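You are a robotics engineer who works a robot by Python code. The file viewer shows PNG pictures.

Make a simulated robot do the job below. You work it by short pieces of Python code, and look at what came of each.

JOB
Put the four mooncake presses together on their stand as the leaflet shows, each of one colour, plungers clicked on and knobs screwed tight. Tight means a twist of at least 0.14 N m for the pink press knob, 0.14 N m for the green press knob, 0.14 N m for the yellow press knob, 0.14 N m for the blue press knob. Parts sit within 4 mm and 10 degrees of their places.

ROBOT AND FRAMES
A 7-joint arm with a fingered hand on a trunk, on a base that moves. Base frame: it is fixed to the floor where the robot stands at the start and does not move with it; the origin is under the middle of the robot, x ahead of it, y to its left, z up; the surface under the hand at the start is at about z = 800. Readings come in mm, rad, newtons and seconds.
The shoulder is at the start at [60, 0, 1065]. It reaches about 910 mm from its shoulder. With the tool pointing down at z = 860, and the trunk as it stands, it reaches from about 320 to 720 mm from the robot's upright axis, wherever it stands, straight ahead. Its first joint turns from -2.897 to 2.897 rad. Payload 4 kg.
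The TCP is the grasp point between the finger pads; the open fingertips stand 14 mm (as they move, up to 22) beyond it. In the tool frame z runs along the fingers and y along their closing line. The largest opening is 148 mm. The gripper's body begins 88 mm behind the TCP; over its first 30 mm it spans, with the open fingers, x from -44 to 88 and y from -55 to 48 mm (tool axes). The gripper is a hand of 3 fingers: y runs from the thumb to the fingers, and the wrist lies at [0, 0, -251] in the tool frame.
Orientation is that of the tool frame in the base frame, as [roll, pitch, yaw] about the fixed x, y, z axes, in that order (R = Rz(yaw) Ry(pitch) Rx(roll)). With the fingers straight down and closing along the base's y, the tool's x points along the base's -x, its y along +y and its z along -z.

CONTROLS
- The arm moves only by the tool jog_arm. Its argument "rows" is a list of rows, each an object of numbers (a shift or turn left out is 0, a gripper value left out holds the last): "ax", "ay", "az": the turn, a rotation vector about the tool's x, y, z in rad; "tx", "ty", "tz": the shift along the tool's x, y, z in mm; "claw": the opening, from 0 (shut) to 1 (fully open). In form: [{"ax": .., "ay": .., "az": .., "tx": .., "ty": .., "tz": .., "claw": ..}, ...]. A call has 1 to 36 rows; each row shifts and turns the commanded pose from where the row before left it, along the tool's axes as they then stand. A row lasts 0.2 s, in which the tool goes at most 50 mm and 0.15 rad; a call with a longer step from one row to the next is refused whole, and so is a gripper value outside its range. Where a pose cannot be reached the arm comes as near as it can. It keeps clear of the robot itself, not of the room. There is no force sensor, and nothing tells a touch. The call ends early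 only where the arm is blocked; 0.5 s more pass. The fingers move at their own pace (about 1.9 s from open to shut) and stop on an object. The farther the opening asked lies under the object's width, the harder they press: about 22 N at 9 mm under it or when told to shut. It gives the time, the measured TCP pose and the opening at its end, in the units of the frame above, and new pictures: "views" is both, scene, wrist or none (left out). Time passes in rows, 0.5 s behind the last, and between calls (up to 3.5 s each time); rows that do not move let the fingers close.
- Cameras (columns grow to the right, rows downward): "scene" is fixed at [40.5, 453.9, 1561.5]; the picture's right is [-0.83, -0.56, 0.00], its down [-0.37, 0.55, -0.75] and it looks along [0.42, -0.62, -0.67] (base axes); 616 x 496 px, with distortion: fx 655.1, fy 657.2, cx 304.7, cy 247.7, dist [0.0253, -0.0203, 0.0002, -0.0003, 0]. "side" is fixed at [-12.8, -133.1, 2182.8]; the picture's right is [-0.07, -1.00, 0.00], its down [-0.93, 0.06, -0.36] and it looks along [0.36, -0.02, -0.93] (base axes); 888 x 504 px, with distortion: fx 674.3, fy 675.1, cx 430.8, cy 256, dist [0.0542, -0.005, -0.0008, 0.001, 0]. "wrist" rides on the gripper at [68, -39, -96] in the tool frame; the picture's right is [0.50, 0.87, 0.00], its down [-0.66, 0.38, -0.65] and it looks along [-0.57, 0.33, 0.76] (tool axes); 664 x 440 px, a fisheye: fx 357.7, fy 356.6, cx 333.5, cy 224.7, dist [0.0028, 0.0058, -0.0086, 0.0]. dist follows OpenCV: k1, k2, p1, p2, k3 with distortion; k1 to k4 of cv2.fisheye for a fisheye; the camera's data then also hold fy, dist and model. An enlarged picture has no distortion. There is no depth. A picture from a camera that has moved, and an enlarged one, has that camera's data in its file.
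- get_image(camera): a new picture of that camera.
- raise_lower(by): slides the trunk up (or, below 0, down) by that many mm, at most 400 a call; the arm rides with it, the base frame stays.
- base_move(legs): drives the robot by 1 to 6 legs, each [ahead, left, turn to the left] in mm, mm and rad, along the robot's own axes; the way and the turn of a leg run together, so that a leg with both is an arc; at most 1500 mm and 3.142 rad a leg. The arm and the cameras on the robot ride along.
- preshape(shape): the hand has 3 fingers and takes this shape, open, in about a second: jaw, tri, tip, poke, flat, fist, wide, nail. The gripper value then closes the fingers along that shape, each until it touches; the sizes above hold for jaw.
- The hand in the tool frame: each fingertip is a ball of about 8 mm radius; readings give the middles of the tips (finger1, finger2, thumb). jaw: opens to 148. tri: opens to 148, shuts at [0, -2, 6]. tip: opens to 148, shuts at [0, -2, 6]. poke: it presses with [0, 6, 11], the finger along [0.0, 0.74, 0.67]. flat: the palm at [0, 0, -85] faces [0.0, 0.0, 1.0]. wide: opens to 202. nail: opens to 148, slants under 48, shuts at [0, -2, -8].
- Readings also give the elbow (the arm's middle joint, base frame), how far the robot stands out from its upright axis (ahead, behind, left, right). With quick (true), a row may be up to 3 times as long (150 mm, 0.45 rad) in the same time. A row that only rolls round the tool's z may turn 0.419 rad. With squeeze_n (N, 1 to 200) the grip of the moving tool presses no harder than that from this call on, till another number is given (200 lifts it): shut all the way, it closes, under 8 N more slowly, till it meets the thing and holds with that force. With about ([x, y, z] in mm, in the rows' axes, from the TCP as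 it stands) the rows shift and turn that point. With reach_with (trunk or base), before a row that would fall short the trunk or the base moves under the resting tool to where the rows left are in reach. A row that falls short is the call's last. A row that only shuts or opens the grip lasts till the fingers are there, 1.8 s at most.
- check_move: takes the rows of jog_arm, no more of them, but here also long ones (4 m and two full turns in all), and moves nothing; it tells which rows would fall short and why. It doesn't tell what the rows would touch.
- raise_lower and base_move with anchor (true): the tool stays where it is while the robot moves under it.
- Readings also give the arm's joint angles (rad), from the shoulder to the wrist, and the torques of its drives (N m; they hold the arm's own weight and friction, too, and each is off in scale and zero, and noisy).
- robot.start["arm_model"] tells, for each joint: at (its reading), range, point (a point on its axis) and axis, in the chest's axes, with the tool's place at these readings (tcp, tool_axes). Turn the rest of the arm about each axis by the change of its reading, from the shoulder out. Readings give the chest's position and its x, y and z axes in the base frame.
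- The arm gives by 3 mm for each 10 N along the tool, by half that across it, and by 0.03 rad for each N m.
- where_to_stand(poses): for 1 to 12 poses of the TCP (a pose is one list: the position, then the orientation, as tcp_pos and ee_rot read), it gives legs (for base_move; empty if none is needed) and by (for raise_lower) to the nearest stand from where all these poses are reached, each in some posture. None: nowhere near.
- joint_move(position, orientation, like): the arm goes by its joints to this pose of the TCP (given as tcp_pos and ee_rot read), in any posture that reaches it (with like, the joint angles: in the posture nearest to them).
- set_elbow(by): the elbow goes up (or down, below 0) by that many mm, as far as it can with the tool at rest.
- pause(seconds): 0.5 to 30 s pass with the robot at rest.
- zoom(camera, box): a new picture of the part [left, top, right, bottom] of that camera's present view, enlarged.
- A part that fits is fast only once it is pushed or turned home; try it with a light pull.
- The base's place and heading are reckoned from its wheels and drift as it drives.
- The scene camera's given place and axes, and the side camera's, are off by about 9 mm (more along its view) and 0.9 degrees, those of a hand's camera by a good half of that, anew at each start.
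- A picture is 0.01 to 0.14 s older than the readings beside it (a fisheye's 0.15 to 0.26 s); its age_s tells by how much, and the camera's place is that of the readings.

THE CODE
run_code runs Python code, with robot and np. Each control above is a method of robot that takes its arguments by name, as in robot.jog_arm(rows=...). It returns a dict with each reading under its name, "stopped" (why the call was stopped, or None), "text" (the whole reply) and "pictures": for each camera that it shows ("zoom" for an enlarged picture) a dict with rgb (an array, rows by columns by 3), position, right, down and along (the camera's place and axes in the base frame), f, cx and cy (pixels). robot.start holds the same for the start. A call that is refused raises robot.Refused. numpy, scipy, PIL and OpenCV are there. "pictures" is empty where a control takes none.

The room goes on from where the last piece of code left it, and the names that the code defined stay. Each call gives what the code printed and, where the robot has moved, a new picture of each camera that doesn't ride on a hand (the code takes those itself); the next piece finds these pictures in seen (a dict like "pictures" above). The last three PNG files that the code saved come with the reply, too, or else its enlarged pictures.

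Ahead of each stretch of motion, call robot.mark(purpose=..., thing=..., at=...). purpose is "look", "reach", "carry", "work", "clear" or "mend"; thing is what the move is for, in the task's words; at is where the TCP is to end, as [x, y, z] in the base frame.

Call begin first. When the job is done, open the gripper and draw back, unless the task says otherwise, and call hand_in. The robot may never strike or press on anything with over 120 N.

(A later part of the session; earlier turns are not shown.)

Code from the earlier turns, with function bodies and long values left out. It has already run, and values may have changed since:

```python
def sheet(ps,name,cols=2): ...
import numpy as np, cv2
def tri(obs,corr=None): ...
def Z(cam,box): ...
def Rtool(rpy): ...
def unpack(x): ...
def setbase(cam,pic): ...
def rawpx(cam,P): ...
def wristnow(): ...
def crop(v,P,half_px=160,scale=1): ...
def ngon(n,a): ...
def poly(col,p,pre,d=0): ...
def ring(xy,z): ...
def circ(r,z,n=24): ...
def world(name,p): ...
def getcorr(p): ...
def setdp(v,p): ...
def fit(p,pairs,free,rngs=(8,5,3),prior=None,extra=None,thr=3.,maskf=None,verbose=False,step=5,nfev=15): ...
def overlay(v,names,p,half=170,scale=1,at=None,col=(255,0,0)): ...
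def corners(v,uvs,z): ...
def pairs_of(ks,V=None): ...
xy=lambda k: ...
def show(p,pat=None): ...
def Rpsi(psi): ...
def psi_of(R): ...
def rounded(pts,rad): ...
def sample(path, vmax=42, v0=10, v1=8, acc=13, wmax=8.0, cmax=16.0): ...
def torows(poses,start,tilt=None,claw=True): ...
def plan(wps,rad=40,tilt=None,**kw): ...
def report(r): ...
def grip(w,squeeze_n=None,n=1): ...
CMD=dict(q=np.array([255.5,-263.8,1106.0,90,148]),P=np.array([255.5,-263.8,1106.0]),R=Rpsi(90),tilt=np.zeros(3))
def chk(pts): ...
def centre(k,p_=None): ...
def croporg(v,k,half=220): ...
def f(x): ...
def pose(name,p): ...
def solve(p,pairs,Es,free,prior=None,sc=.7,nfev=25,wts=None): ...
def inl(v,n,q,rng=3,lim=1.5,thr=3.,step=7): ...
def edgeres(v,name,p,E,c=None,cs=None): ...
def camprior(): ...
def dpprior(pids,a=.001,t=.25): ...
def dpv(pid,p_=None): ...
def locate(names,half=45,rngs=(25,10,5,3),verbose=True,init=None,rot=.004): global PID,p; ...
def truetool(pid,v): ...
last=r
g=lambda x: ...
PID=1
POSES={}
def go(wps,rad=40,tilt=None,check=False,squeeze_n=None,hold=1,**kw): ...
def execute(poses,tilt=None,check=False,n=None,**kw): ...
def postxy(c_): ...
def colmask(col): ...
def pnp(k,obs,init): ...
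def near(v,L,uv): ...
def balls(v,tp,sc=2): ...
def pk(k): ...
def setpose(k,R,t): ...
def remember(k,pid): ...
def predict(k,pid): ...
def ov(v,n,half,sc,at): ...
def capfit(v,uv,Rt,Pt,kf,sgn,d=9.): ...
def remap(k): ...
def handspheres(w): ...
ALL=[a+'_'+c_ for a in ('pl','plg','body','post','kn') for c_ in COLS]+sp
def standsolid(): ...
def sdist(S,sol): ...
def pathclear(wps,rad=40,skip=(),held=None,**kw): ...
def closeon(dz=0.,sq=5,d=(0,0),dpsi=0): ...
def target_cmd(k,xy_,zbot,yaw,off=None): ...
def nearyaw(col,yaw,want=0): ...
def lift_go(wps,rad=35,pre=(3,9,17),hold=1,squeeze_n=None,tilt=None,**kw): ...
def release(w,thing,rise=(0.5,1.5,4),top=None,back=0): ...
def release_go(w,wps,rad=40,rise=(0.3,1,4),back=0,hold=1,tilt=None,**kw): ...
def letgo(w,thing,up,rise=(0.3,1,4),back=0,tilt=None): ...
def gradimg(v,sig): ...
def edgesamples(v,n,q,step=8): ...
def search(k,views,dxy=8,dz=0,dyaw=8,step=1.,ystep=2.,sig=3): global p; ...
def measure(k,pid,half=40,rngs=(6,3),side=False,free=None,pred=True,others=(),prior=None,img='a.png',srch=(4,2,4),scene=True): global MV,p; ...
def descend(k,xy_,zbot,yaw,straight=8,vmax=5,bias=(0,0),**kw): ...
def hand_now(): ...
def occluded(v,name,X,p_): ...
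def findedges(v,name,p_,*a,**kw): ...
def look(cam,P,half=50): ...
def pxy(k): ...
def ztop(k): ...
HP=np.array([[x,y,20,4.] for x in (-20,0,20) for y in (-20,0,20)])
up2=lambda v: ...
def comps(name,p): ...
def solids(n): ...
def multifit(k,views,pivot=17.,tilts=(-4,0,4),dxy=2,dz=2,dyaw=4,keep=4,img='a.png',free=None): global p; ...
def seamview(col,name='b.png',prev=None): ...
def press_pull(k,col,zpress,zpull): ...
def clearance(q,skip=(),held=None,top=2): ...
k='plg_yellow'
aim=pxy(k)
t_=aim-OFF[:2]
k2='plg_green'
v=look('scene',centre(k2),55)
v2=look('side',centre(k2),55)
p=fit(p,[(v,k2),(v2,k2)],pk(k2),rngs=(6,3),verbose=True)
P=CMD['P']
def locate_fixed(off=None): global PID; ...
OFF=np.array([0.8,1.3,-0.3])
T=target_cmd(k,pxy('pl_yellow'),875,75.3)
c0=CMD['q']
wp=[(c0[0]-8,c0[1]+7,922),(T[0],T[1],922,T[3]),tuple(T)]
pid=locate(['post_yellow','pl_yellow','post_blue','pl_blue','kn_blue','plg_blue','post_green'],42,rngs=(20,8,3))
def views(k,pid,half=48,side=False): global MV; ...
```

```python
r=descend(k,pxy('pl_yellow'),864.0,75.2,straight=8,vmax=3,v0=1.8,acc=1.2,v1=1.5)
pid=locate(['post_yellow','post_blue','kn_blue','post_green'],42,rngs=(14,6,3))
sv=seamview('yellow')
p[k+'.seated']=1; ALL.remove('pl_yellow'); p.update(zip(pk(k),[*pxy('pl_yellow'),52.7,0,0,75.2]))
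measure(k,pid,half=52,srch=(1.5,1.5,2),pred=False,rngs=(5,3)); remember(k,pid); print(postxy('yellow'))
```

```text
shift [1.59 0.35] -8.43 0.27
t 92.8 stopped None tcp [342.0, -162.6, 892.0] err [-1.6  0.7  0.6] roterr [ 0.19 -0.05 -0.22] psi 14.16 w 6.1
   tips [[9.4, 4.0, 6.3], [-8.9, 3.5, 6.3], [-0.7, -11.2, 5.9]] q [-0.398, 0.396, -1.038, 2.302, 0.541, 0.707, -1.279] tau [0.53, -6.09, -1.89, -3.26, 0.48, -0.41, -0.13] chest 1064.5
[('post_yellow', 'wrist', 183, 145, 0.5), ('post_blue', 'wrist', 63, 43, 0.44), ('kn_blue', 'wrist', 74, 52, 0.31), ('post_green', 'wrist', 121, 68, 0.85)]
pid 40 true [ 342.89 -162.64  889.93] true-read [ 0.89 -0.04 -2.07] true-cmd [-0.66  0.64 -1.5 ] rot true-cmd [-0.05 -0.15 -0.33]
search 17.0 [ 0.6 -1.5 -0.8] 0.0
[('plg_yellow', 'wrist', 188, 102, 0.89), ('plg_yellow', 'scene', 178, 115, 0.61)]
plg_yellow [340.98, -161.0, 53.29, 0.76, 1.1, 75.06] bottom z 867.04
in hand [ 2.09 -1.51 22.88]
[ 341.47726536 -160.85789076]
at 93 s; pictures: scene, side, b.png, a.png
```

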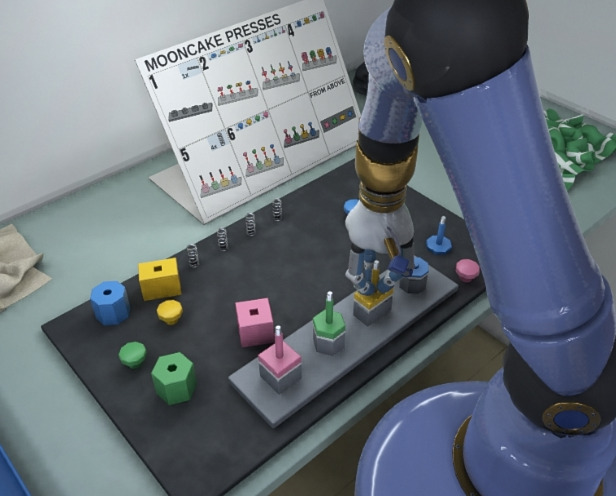

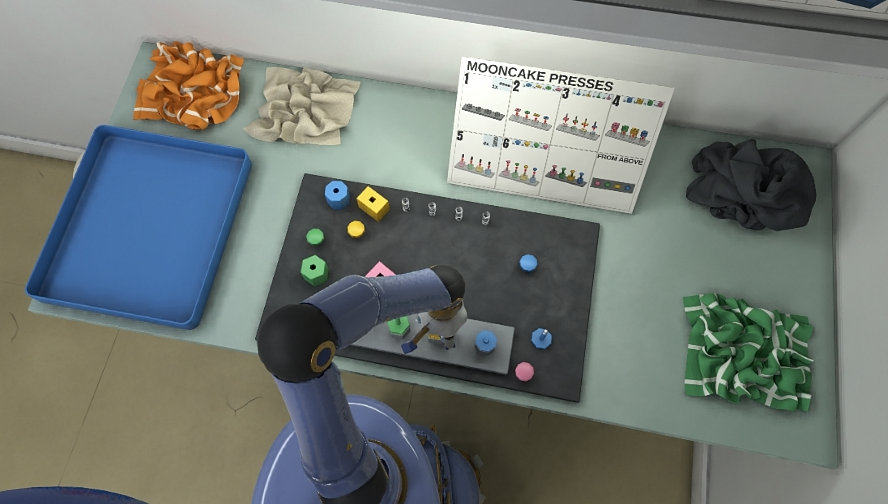

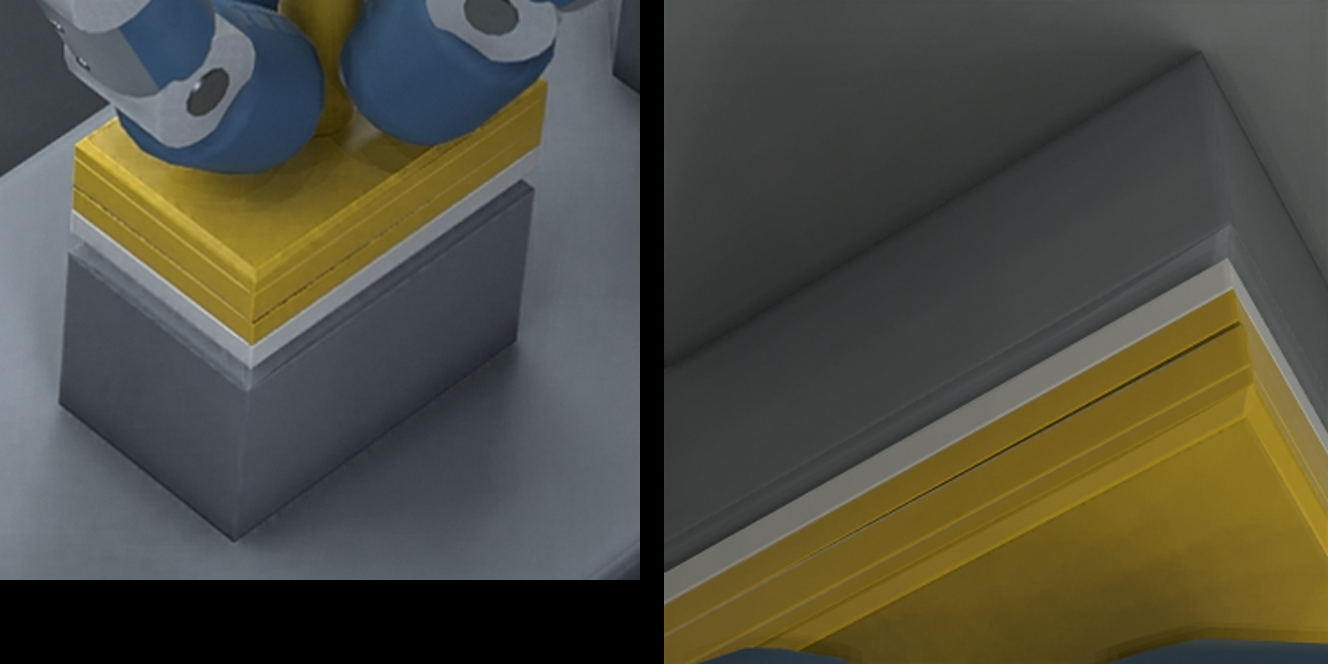

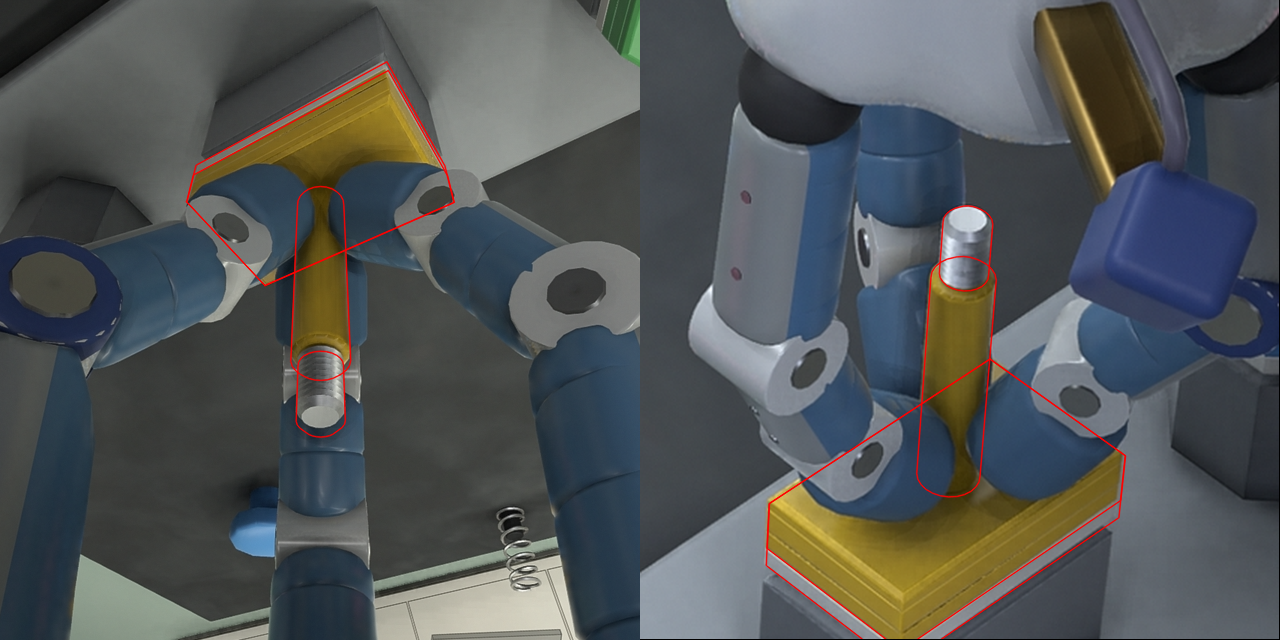

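```python
r=press_pull(k,'yellow',884.5,895.5)
wristnow()
sv2=seamview('yellow',prev=sv)
pid=locate(['post_yellow','post_blue','kn_blue','post_green'],42,rngs=(14,6,3))
p[k+'.dz']+=2
measure(k,pid,half=52,srch=(1.5,2,2),rngs=(5,3),pred=False); print(postxy('yellow'))
```

```text
t 95.2 stopped None tcp [344.5, -161.8, 895.2] err [ 0.9  1.5 -0.3] roterr [ 0.04 -0.14  0.12] psi 14.51 w 7.3
   tips [[8.9, 4.6, 5.4], [-8.6, 5.2, 6.1], [0.0, -11.7, 4.7]] q [-0.407, 0.384, -1.045, 2.299, 0.524, 0.712, -1.269] tau [0.79, -6.72, -3.17, -3.33, 0.0, -0.12, -0.09] chest 1064.5
[('post_yellow', 'wrist', 255, 150, 0.68), ('post_blue', 'wrist', 88, 40, 1.22), ('kn_blue', 'wrist', 78, 56, 0.47), ('post_green', 'wrist', 136, 86, 0.82)]
pid 41 true [ 343.45 -162.13  893.11] true-read [-1.05 -0.33 -2.09] true-cmd [-0.11  1.14 -2.39] rot true-cmd [ 0.15 -0.46  0.1 ]
search 16.0 [ 1.3 -0.1  0.8] 0.0
[('plg_yellow', 'wrist', 187, 167, 0.2), ('plg_yellow', 'scene', 110, 73, 0.68)]
plg_yellow [341.7, -160.52, 55.61, 2.63, 2.36, 76.23] bottom z 869.36
[ 341.47726536 -160.85789076]
at 95 s; pictures: scene, side, b.png, a.png
```

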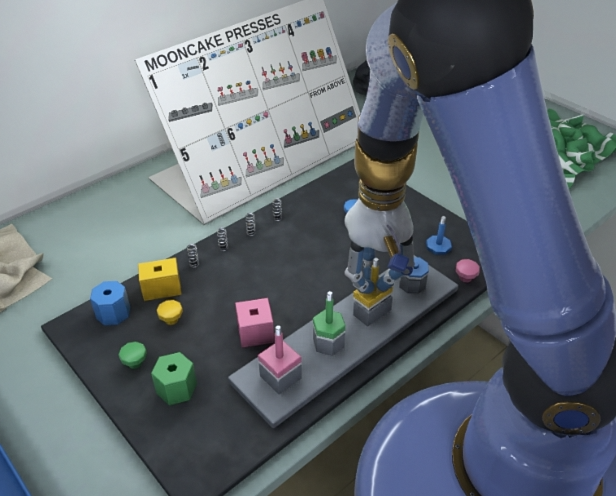

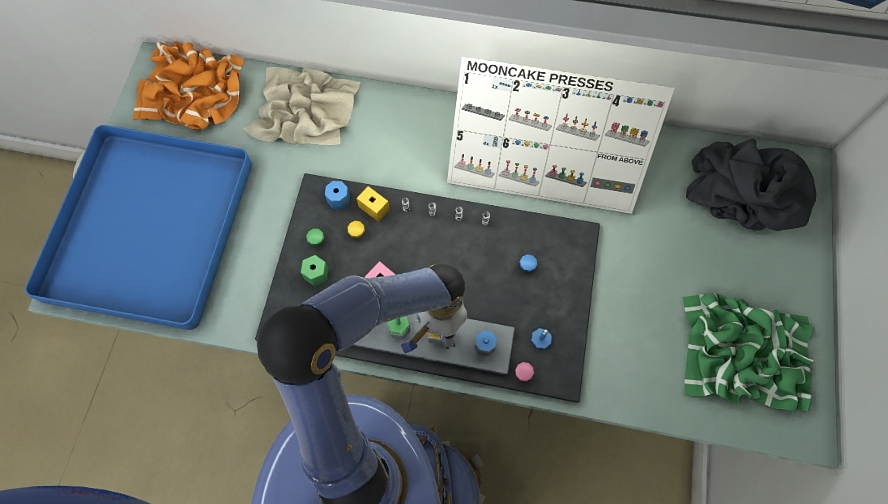

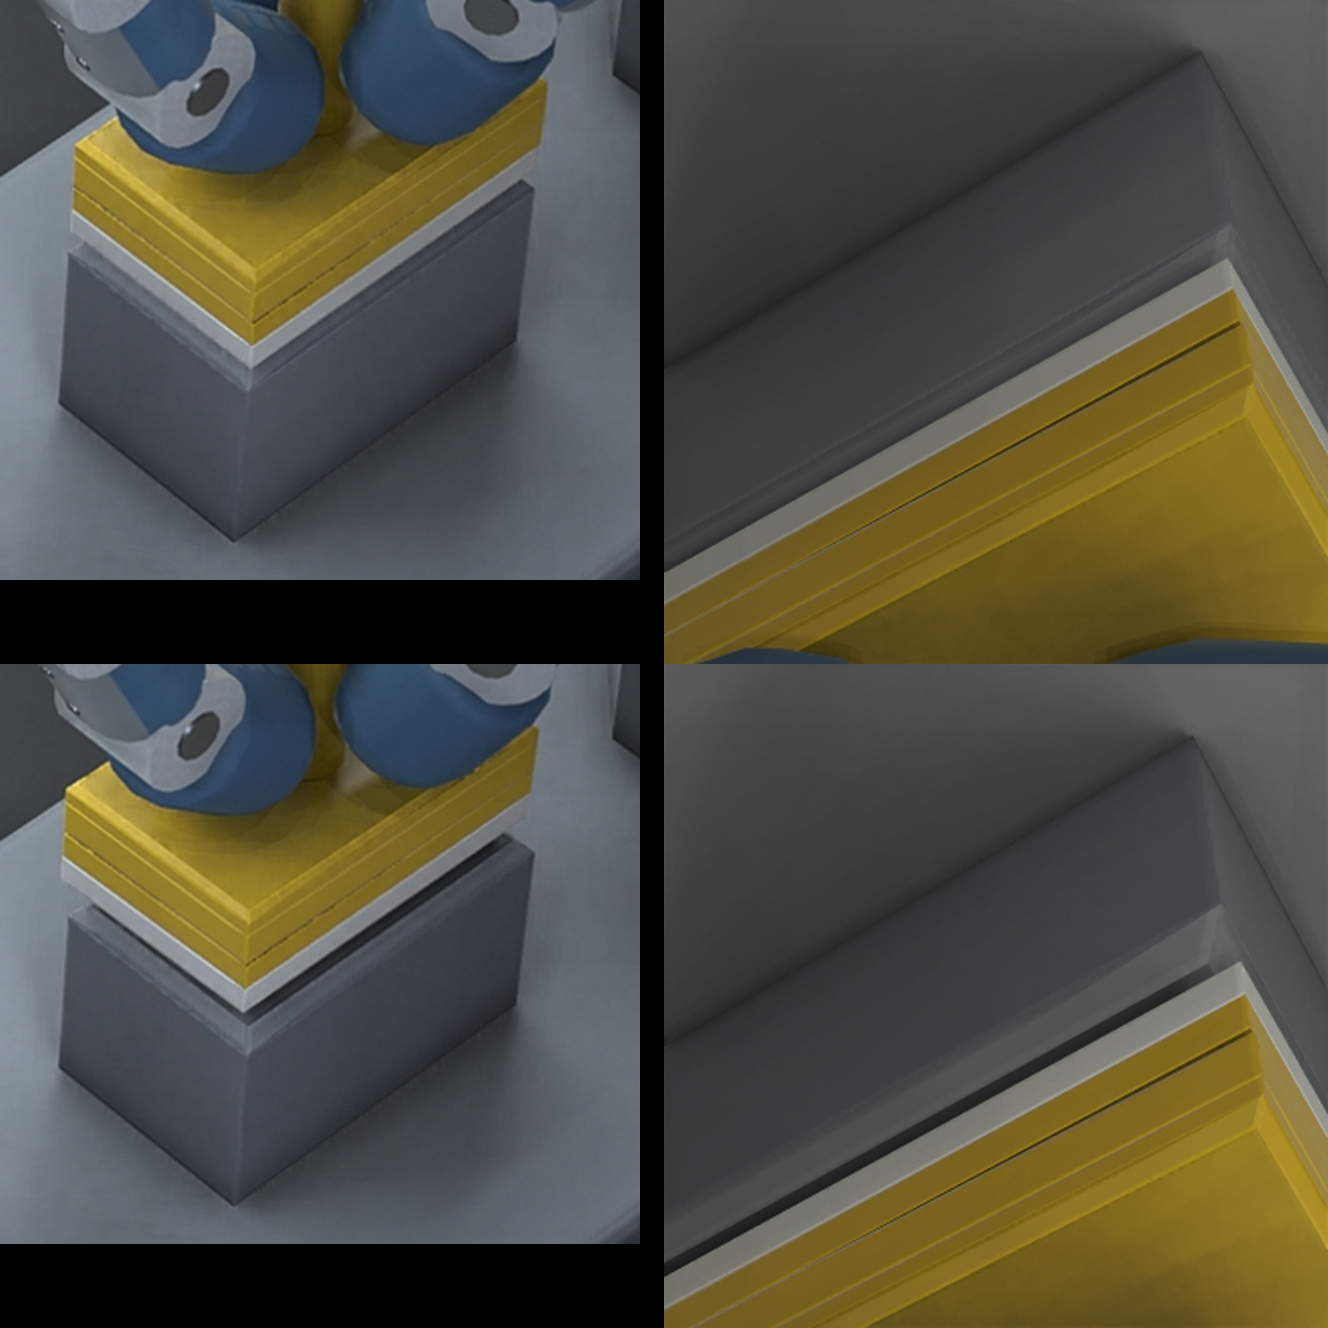

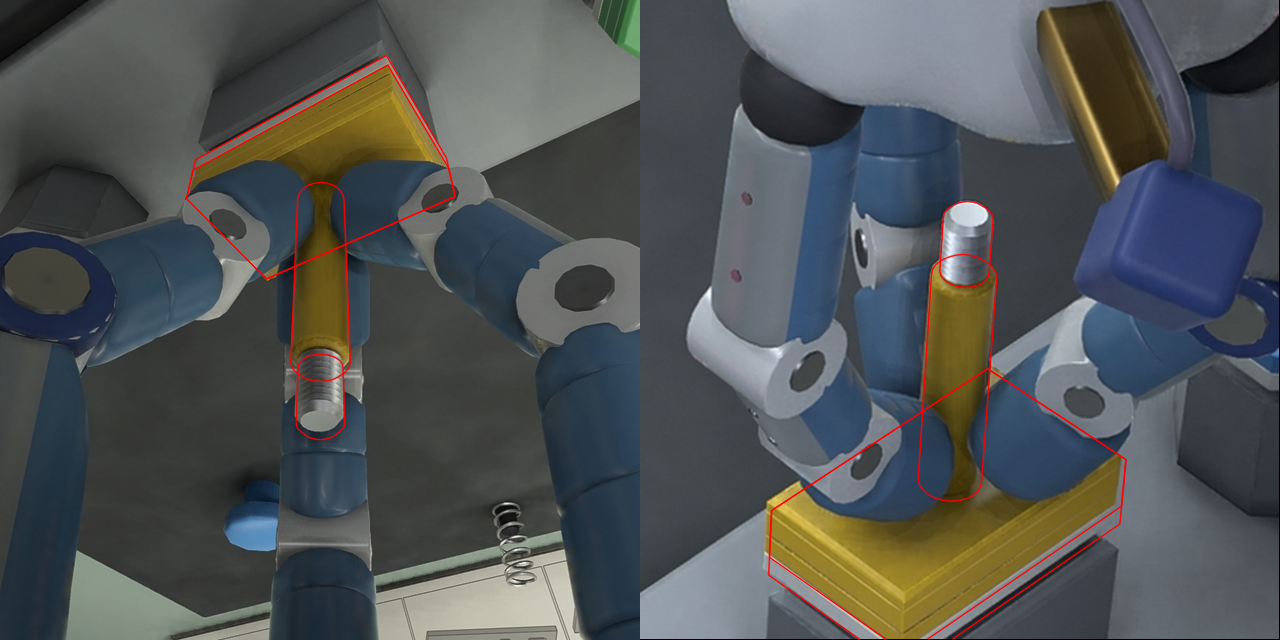

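```python
c0=CMD['q'].copy()
robot.mark(purpose='carry',thing='yellow plunger',at=[c0[0],c0[1],891])
r=go([(c0[0]-.6,c0[1]-.1,891.0,c0[3]-.3)],vmax=2.5,v0=2,v1=1.5,acc=1)
wristnow()
sv3=seamview('yellow',prev=sv)
```

```text
t 96.5 stopped None tcp [341.8, -163.0, 891.4] err [-1.2  0.4  0.4] roterr [ 0.12 -0.01 -0.04] psi 14.05 w 6.3
   tips [[8.9, 4.6, 5.4], [-8.7, 4.2, 6.0], [-0.2, -10.7, 6.1]] q [-0.393, 0.391, -1.035, 2.306, 0.536, 0.702, -1.278] tau [1.04, -6.4, -3.33, -2.76, -0.17, -0.22, -0.08] chest 1064.5
at 96 s; pictures: scene, side, b.png
```

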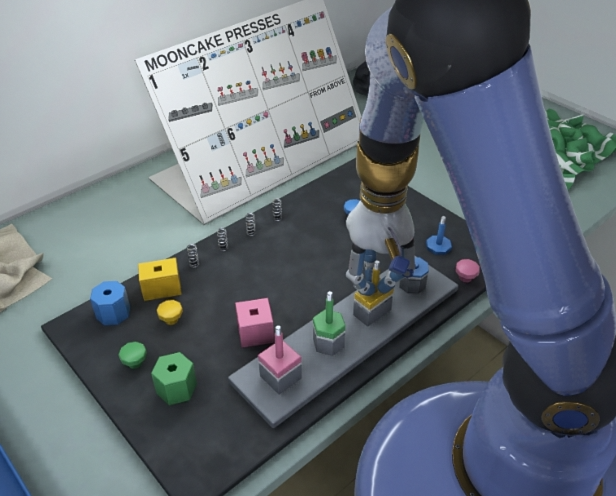

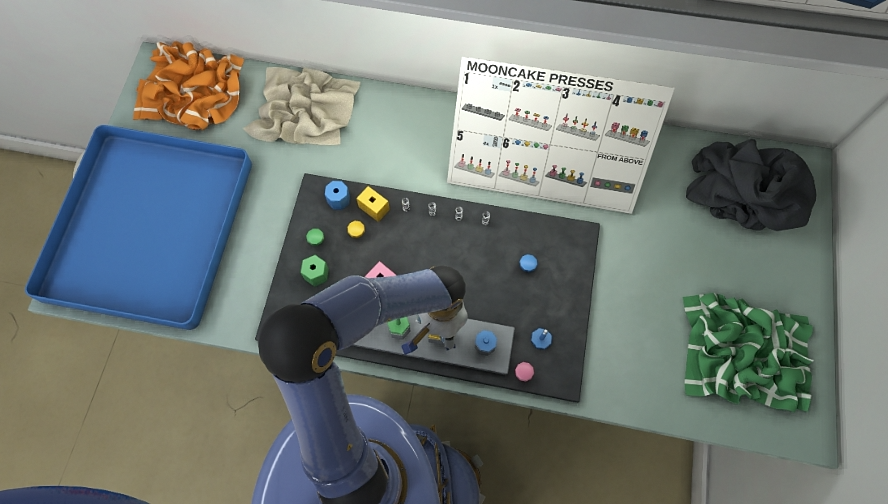

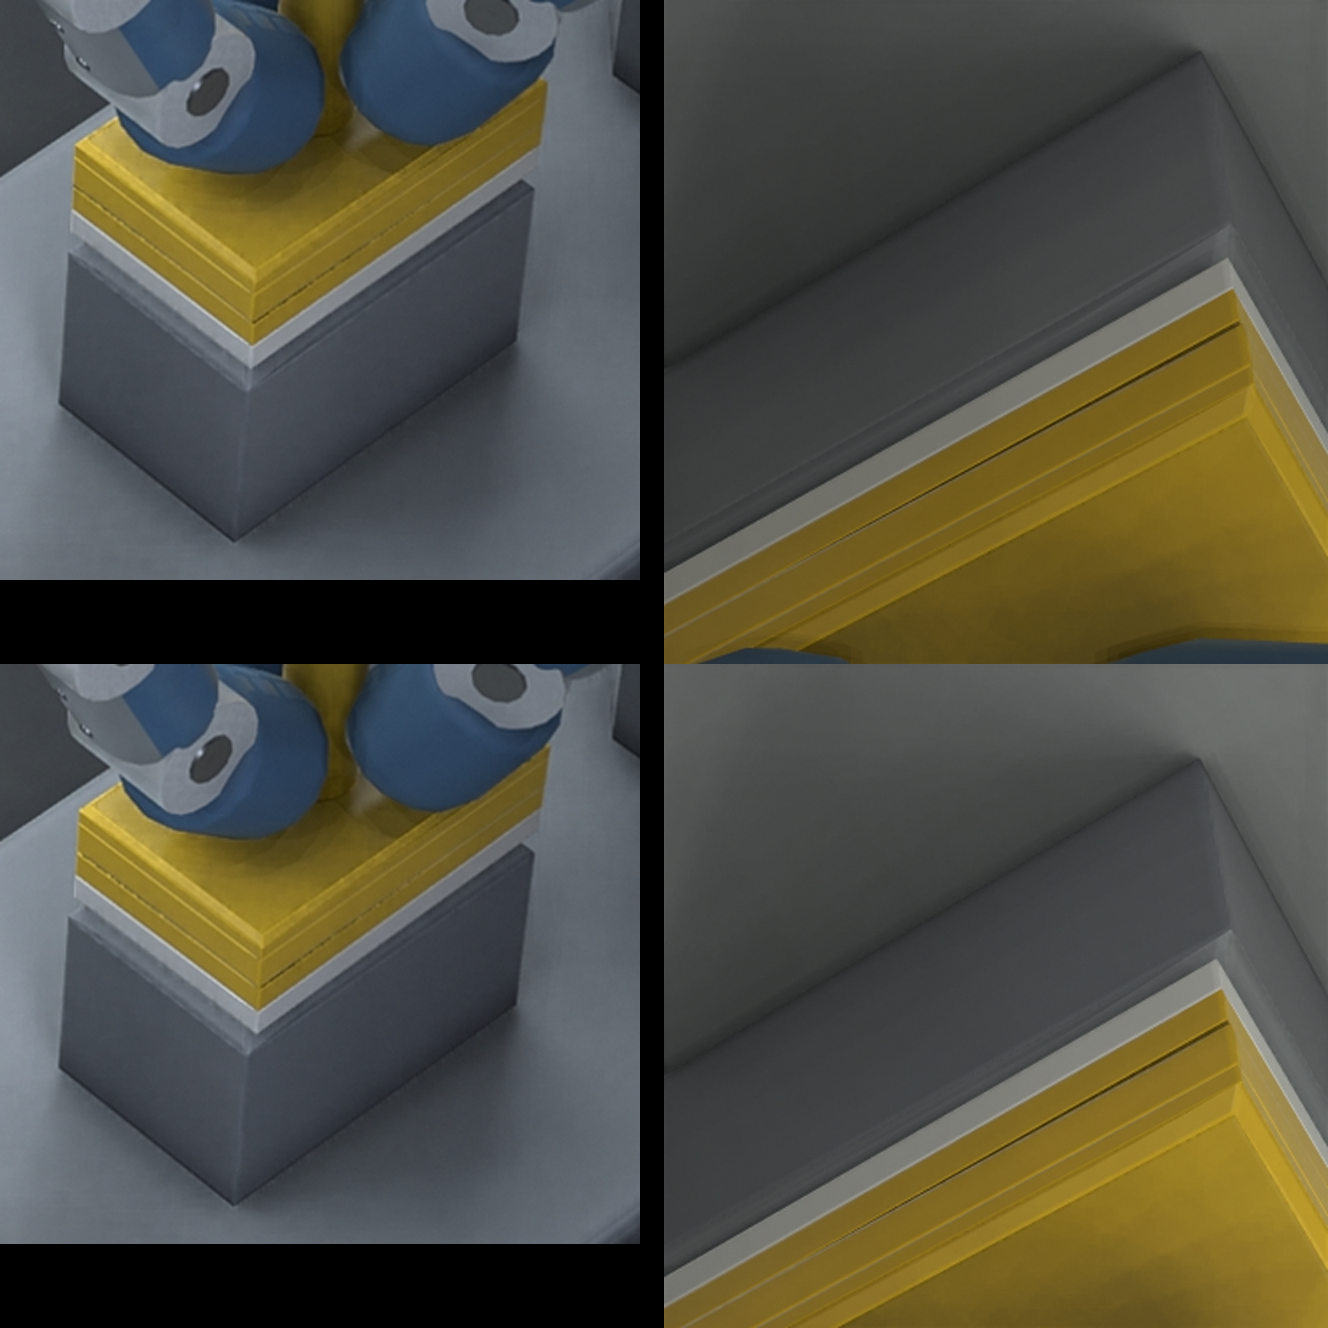

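```python
c0=CMD['q'].copy()
p.update(zip(pk(k),[*postxy('yellow'),52.7,0,0,75.3]))
r=execute([[c0[0]+.7,c0[1]+.1,c0[2]+.3,c0[3],0]])
r=letgo(30,'yellow plunger',945,rise=(1,2.5,6))
k='plg_blue'; aim=pxy(k); OFF=np.array([1.2,.8,0.]); t_=aim-OFF[:2]; c0=CMD['q']
wp=[(c0[0],c0[1],964),(*t_,935,88,30),(*t_,838.6)]
print(pathclear(wp,[15,40]))
robot.mark(purpose='reach',thing='blue plunger',at=[*t_,838.6])
r=go(wp,[15,40],v0=20,v1=3,acc=10,vmax=44)
pid=locate(['plg_blue','kn_blue','post_blue','pl_blue'],48,rngs=(20,8,3))
print(aim)
k2='plg_yellow'; v=look('scene',centre(k2),55); v2=look('side',centre(k2),55)
p=fit(p,[(v,k2),(v2,k2)],pk(k2),rngs=(6,3),verbose=True); show(p,[k2])
P=CMD['P']; sheet([look('scene',P+[0,0,5],50),look('wrist',P+[0,0,0],50)],'a.png')
```

```text
t 97.1 stopped None tcp [343.0, -161.7, 891.4] err [-0.7  1.6  0.1] roterr [ 0.12 -0.01 -0.04] psi 14.05 w 6.8
   tips [[8.9, 4.6, 5.4], [-8.8, 3.8, 6.1], [-0.2, -11.3, 6.0]] q [-0.396, 0.391, -1.035, 2.304, 0.534, 0.702, -1.274] tau [0.74, -6.37, -2.74, -3.3, 0.1, -0.18, -0.08] chest 1064.5
t 99.4 stopped None tcp [343.0, -163.1, 942.9] err [-0.7  0.2 -2.1] roterr [ 0.12 -0.01 -0.04] psi 14.05 w 30.5
   tips [[19.8, 11.2, 6.0], [-20.2, 11.1, 5.9], [0.1, -23.5, 5.9]] q [-0.595, 0.267, -1.232, 2.248, 0.347, 0.833, -1.108] tau [1.05, -4.64, -2.26, -4.25, 0.04, -0.02, -0.13] chest 1064.5
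[(4.3, 'plg_blue', [328.0, -367.0, 839.0]), (10.3, 'plg_yellow', [345.0, -162.0, 945.0]), (14.9, 'kn_pink', [328.0, -367.0, 839.0]), (24.7, 'stand', [328.0, -367.0, 839.0])]
t 102.7 stopped None tcp [326.2, -367.2, 837.0] err [-0.4  0.7 -1.6] roterr [-0.03  0.06  0.02] psi 88.02 w 30.2
   tips [[19.8, 11.2, 6.0], [-20.2, 11.1, 5.9], [0.1, -23.5, 5.9]] q [0.639, 0.651, -0.389, 1.855, 0.363, 0.703, -2.772] tau [0.41, -12.86, -2.45, -3.36, -0.11, -0.19, -0.02] chest 1064.6
[('plg_blue', 'wrist', 225, 187, 0.47), ('kn_blue', 'wrist', 119, 81, 0.76), ('post_blue', 'wrist', 35, 33, 0.12), ('pl_blue', 'wrist', 80, 68, 0.34)]
pid 42 true [ 328.77 -367.09  838.59] true-read [2.57 0.11 1.59] true-cmd [ 2.14  0.79 -0.01] rot true-cmd [-0.12  0.04 -0.  ]
[ 327.83141058 -367.08080724]
[('plg_yellow', 'scene', 296, 251, 0.4), ('plg_yellow', 'side', 7, 4, 0.57)]
{'plg_yellow.x': 341.01, 'plg_yellow.y': -159.95, 'plg_yellow.yaw': 75.1, 'plg_yellow.dz': 54.57, 'plg_yellow.rx': 0.27, 'plg_yellow.ry': 0.05, 'plg_yellow.seated': 1.0}
at 103 s; pictures: scene, side, a.png
```

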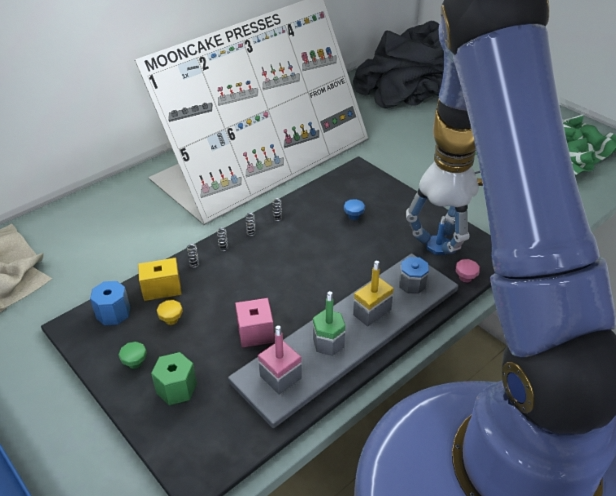

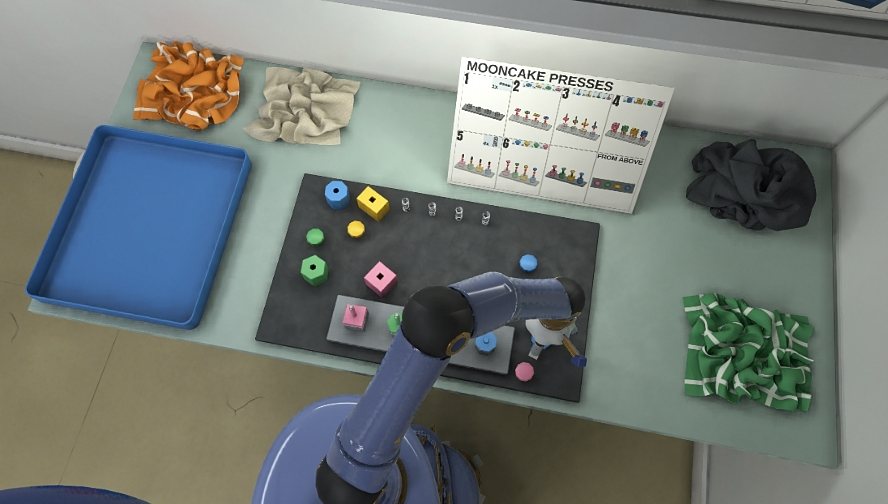

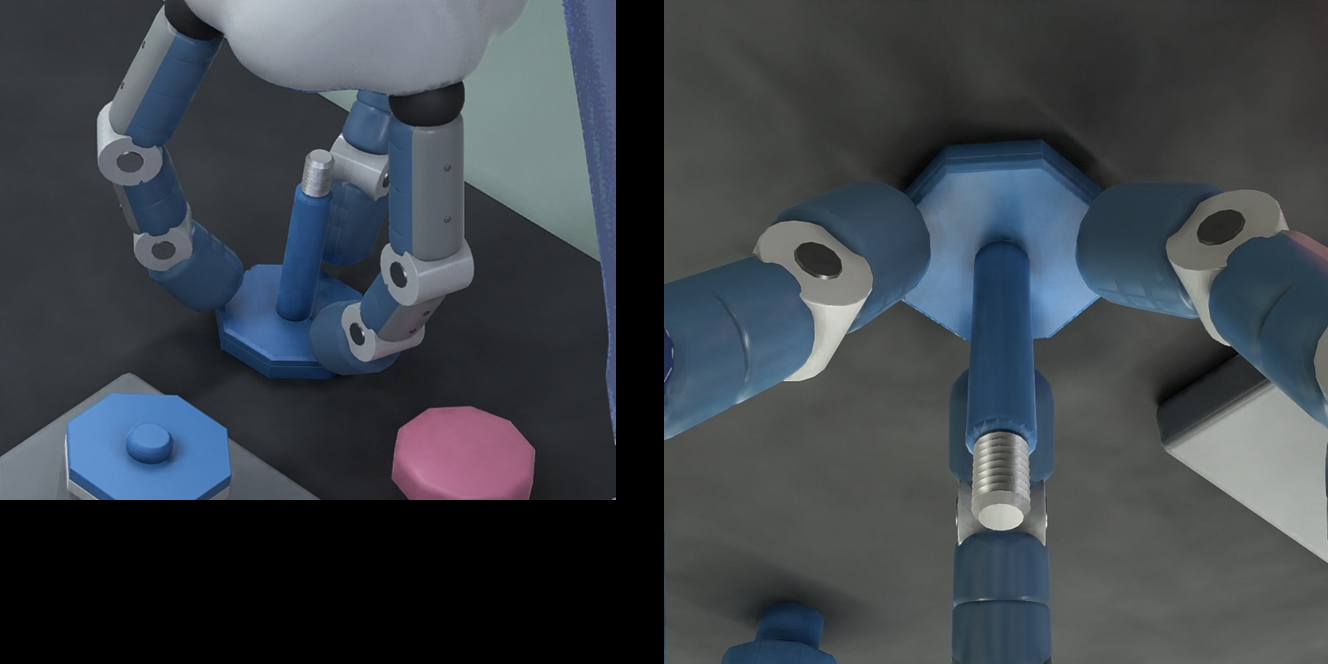

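```python
k2='plg_yellow'; p.update({k2+'.dz':52.75,k2+'.rx':0,k2+'.ry':0}); p=fit(p,[(v,k2)],xy(k2),rngs=(8,3),verbose=True); show(p,[k2])
r=closeon(0.3,10,d=(-.5,0))
pid=locate(['kn_blue','post_blue','pl_blue'],48,rngs=(14,6,3))
p[k+'.dz']=0
measure(k,pid,pred=False,half=48,srch=(3,1,6)); remember(k,pid)
OFF=np.array([1.2,.6,0.])
T=target_cmd(k,pxy('pl_blue'),875.5,nearyaw('blue',p[k+'.yaw'])); print(T, p['pl_blue.yaw'])
c0=CMD['q']; wp=[(c0[0],c0[1],918),(T[0],T[1],918,T[3]),tuple(T)]
print(pathclear(wp,[25,18],skip=[k],held=HP))
```

```text
[('plg_yellow', 'scene', 297, 226, 0.47)]
{'plg_yellow.x': 341.68, 'plg_yellow.y': -161.5, 'plg_yellow.yaw': 75.33, 'plg_yellow.dz': 52.75, 'plg_yellow.rx': 0.0, 'plg_yellow.ry': 0.0, 'plg_yellow.seated': 1.0}
t 104.4 stopped None tcp [326.8, -368.2, 838.5] err [ 0.7 -0.3 -0.4] roterr [-0.15  0.06  0.02] psi 88.02 w 6.9
   tips [[8.7, 4.5, 5.9], [-11.4, 6.6, 5.6], [-0.3, -10.2, 5.4]] q [0.639, 0.649, -0.391, 1.857, 0.363, 0.705, -2.772] tau [0.66, -12.3, -2.64, -3.59, -0.04, -0.15, -0.08] chest 1064.6
[('kn_blue', 'wrist', 97, 65, 0.51), ('post_blue', 'wrist', 65, 59, 0.43), ('pl_blue', 'wrist', 149, 122, 0.33)]
pid 43 true [ 328.42 -368.06  838.01] true-read [ 1.62  0.14 -0.49] true-cmd [ 2.29 -0.18 -0.89] rot true-cmd [-0.33  0.16  0.16]
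search 11.6 [ 1.2 -0.2  0.4] -2.0
[('plg_blue', 'wrist', 145, 134, 0.45), ('plg_blue', 'scene', 121, 111, 0.26)]
plg_blue [328.72, -367.25, -0.43, 0.06, -0.3, 31.61] bottom z 813.32
in hand [-0.34  0.96 24.69]
[ 316.79888554 -250.02821361  900.18581807   87.0415467 ] -14.800094679177494
[(5.7, 'pl_blue', [318.0, -249.0, 900.0]), (14.9, 'post_blue', [318.0, -249.0, 900.0]), (22.1, 'kn_pink', [327.0, -367.0, 839.0]), (23.8, 'stand', [327.0, -367.0, 839.0])]
at 104 s; pictures: scene, side, a.png
```

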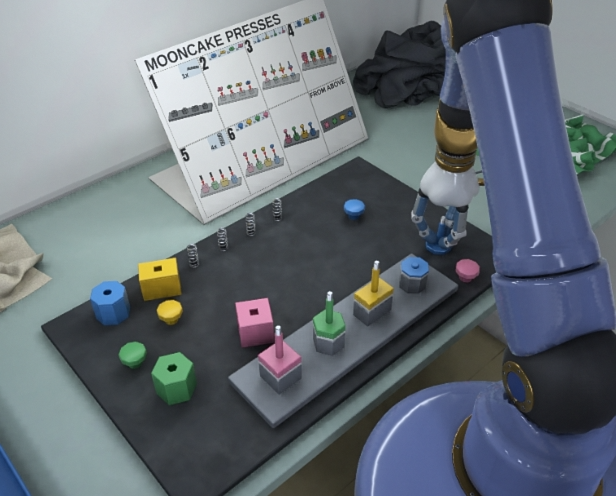

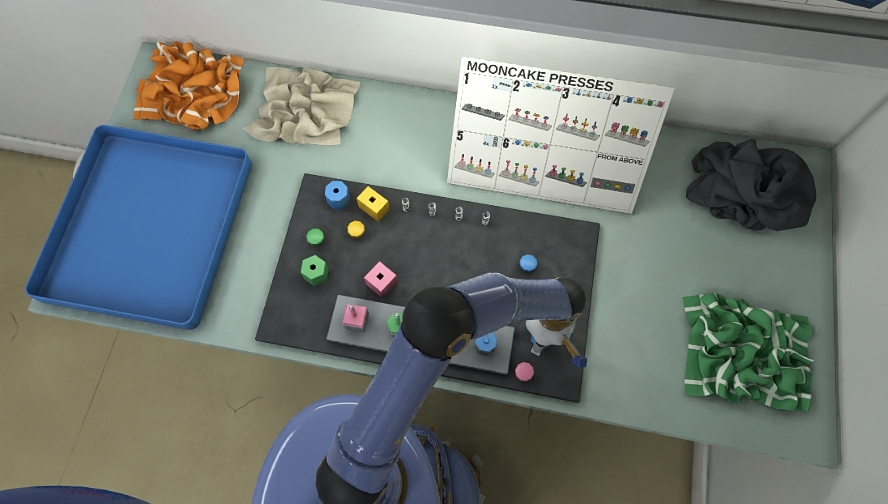

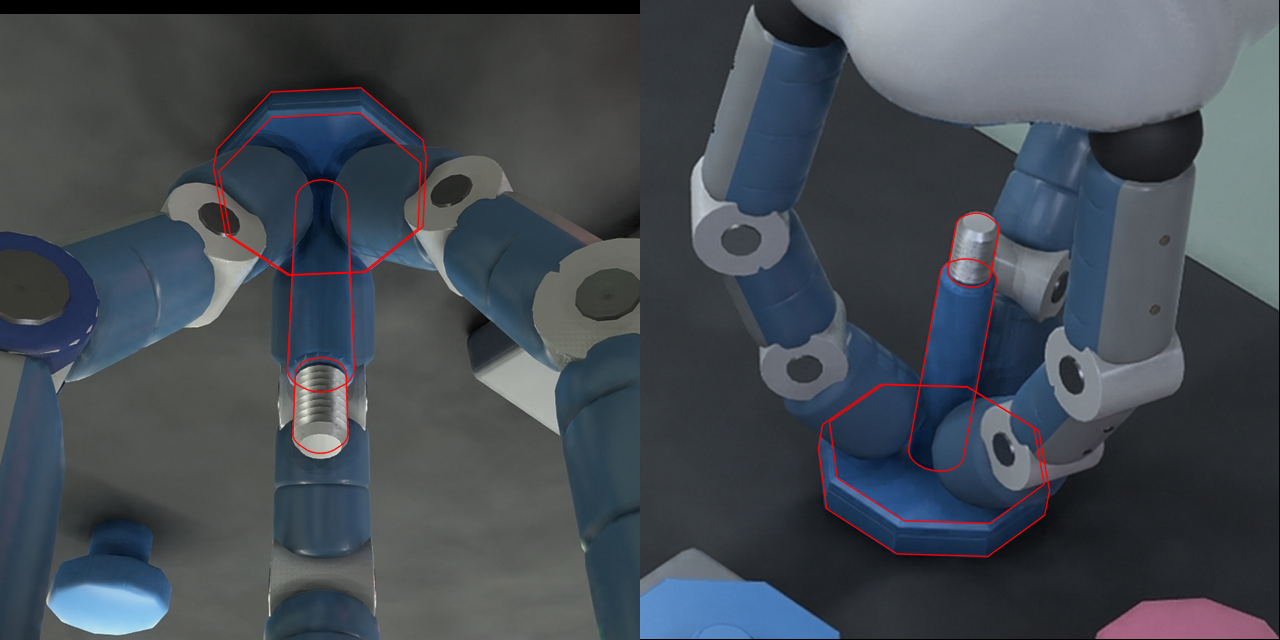

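```python
robot.mark(purpose='carry',thing='blue plunger',at=[T[0],T[1],T[2]-10])
r=lift_go(wp,[25,18],v1=4,hold=2)
pid=locate(['post_blue','pl_blue','post_yellow','plg_yellow','body_pink','post_green','kn_blue'],45,rngs=(20,8,3))
predict(k,pid); multifit(k,views(k,pid),tilts=(-4,0,4)); remember(k,pid); print(pxy('pl_blue'))
```

```text
t 107.1 stopped None tcp [316.5, -249.2, 898.3] err [-0.3  0.8 -1.9] roterr [0.15 0.05 0.  ] psi 87.04 w 5.5
   tips [[8.5, 4.0, 5.9], [-11.5, 6.2, 5.5], [-1.0, -9.8, 6.5]] q [0.393, 0.302, -0.426, 2.185, 0.195, 0.691, -2.47] tau [1.0, -8.96, -1.41, -3.95, -0.01, -0.07, -0.12] chest 1064.6
[('post_blue', 'wrist', 111, 107, 0.4), ('pl_blue', 'wrist', 161, 142, 0.38), ('post_yellow', 'wrist', 4, 4, 0.33), ('plg_yellow', 'wrist', 58, 46, 0.64), ('body_pink', 'wrist', 128, 115, 0.21), ('post_green', 'wrist', 4, 1, 1.38), ('kn_blue', 'wrist', 107, 91, 0.33)]
pid 44 true [ 317.9  -249.46  897.48] true-read [ 1.4  -0.26 -0.82] true-cmd [ 1.11  0.57 -2.71] rot true-cmd [ 0.07  0.1  -0.08]
 cand 13.0 237 [(160, 146, 0.47), (123, 91, 0.61)] [318.39, -248.67, 60.39, 0.65, -0.29, 29.41]
 cand 12.9 238 [(160, 146, 0.48), (124, 92, 0.6)] [318.39, -248.67, 60.39, 0.65, -0.3, 29.42]
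 cand 12.8 238 [(161, 146, 0.49), (124, 92, 0.6)] [318.39, -248.67, 60.39, 0.65, -0.3, 29.42]
 cand 12.5 238 [(161, 146, 0.48), (124, 92, 0.61)] [318.39, -248.67, 60.39, 0.65, -0.3, 29.42]
plg_blue [318.39, -248.67, 60.39, 0.65, -0.3, 29.42] bottom z 874.14
in hand [-0.49  0.79 23.33]
[ 318.38998442 -248.48653842]
at 107 s; pictures: scene, side, a.png
```

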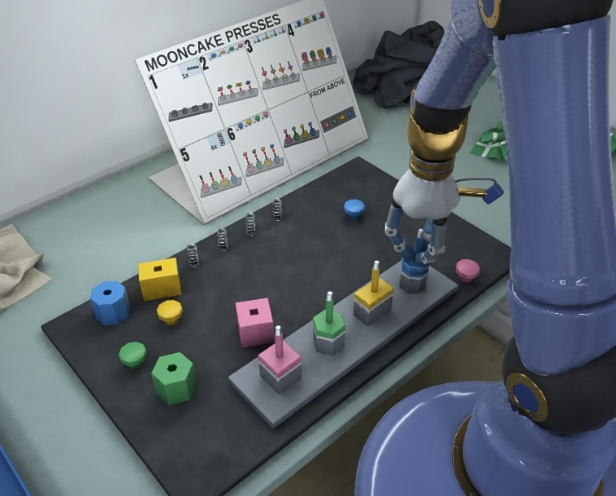

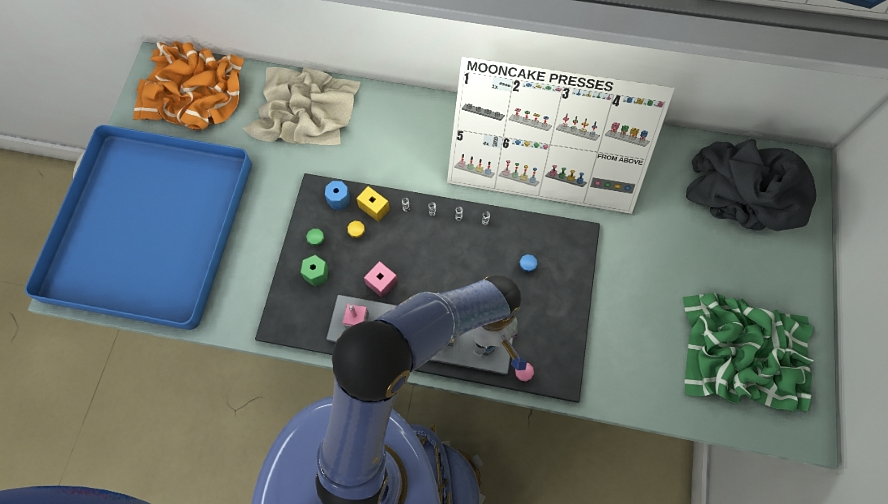

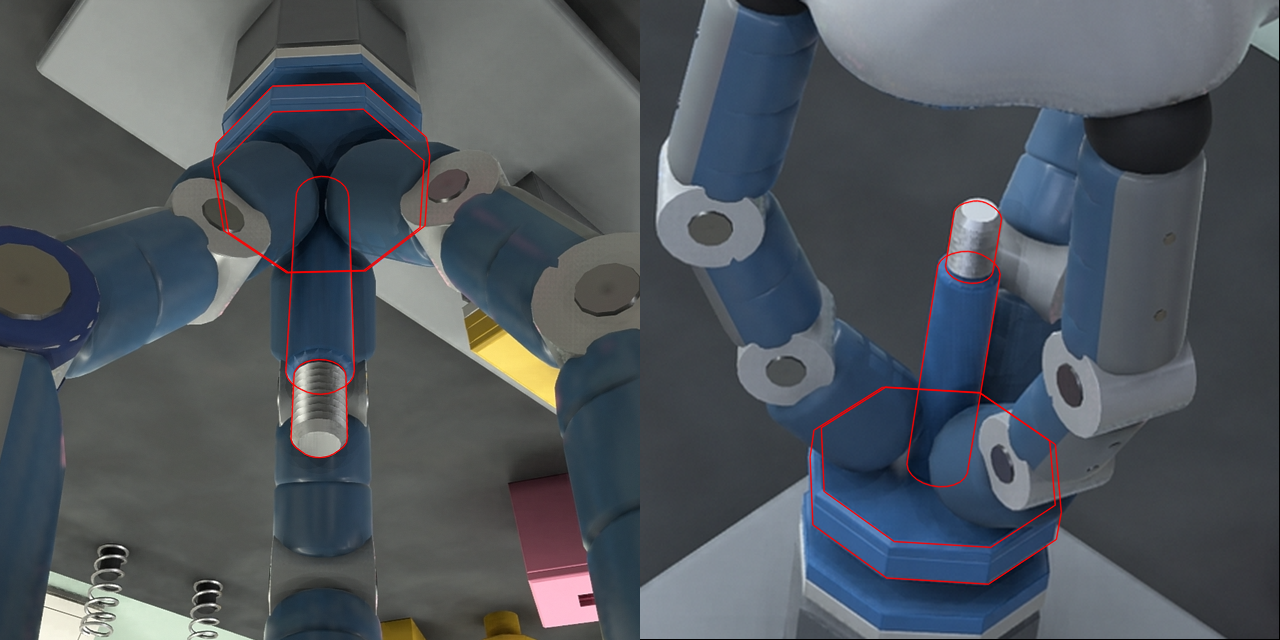

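```python
r=descend(k,pxy('pl_blue'),863.8,30.3,straight=8,vmax=3,v0=2,acc=1.2,v1=1.5)
pid=locate(['post_blue','plg_yellow','body_pink','kn_blue'],45,rngs=(14,6,3))
sv=seamview('blue')
p[k+'.seated']=1; ALL.remove('pl_blue'); p.update(zip(pk(k),[*pxy('pl_blue'),52.7,0,0,30.3]))
measure(k,pid,half=52,srch=(1.5,1.5,2),pred=False,rngs=(5,3)); remember(k,pid); print(postxy('blue'),CMD['q'])
```

```text
shift [0.01 0.17] -10.34 0.88
t 108.7 stopped None tcp [317.1, -249.2, 890.3] err [0.3 0.7 0.5] roterr [ 0.21  0.11 -0.14] psi 87.79 w 5.6
   tips [[8.5, 4.0, 5.9], [-11.4, 6.4, 5.0], [-0.4, -9.2, 5.1]] q [0.405, 0.323, -0.412, 2.192, 0.208, 0.667, -2.494] tau [0.7, -8.28, -1.5, -3.45, -0.05, -0.26, -0.05] chest 1064.6
[('post_blue', 'wrist', 132, 123, 0.25), ('plg_yellow', 'wrist', 43, 22, 0.96), ('body_pink', 'wrist', 105, 103, 0.11), ('kn_blue', 'wrist', 124, 106, 0.37)]
pid 45 true [ 317.95 -249.03  889.39] true-read [ 0.85  0.17 -0.91] true-cmd [ 1.14  0.82 -0.45] rot true-cmd [ 0.24  0.06 -0.17]
search 14.2 [-0.1  0.6  0.6] 0.0
[('plg_blue', 'wrist', 168, 143, 0.41), ('plg_blue', 'scene', 152, 131, 0.35)]
plg_blue [318.35, -247.91, 52.66, -0.02, 0.28, 30.46] bottom z 866.41
in hand [-0.38  1.04 22.98]
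[ 318.87133654 -248.20495547] [ 316.8073917  -249.85468071  889.84231098   87.92555896    0.        ]
at 109 s; pictures: scene, side, b.png, a.png
```

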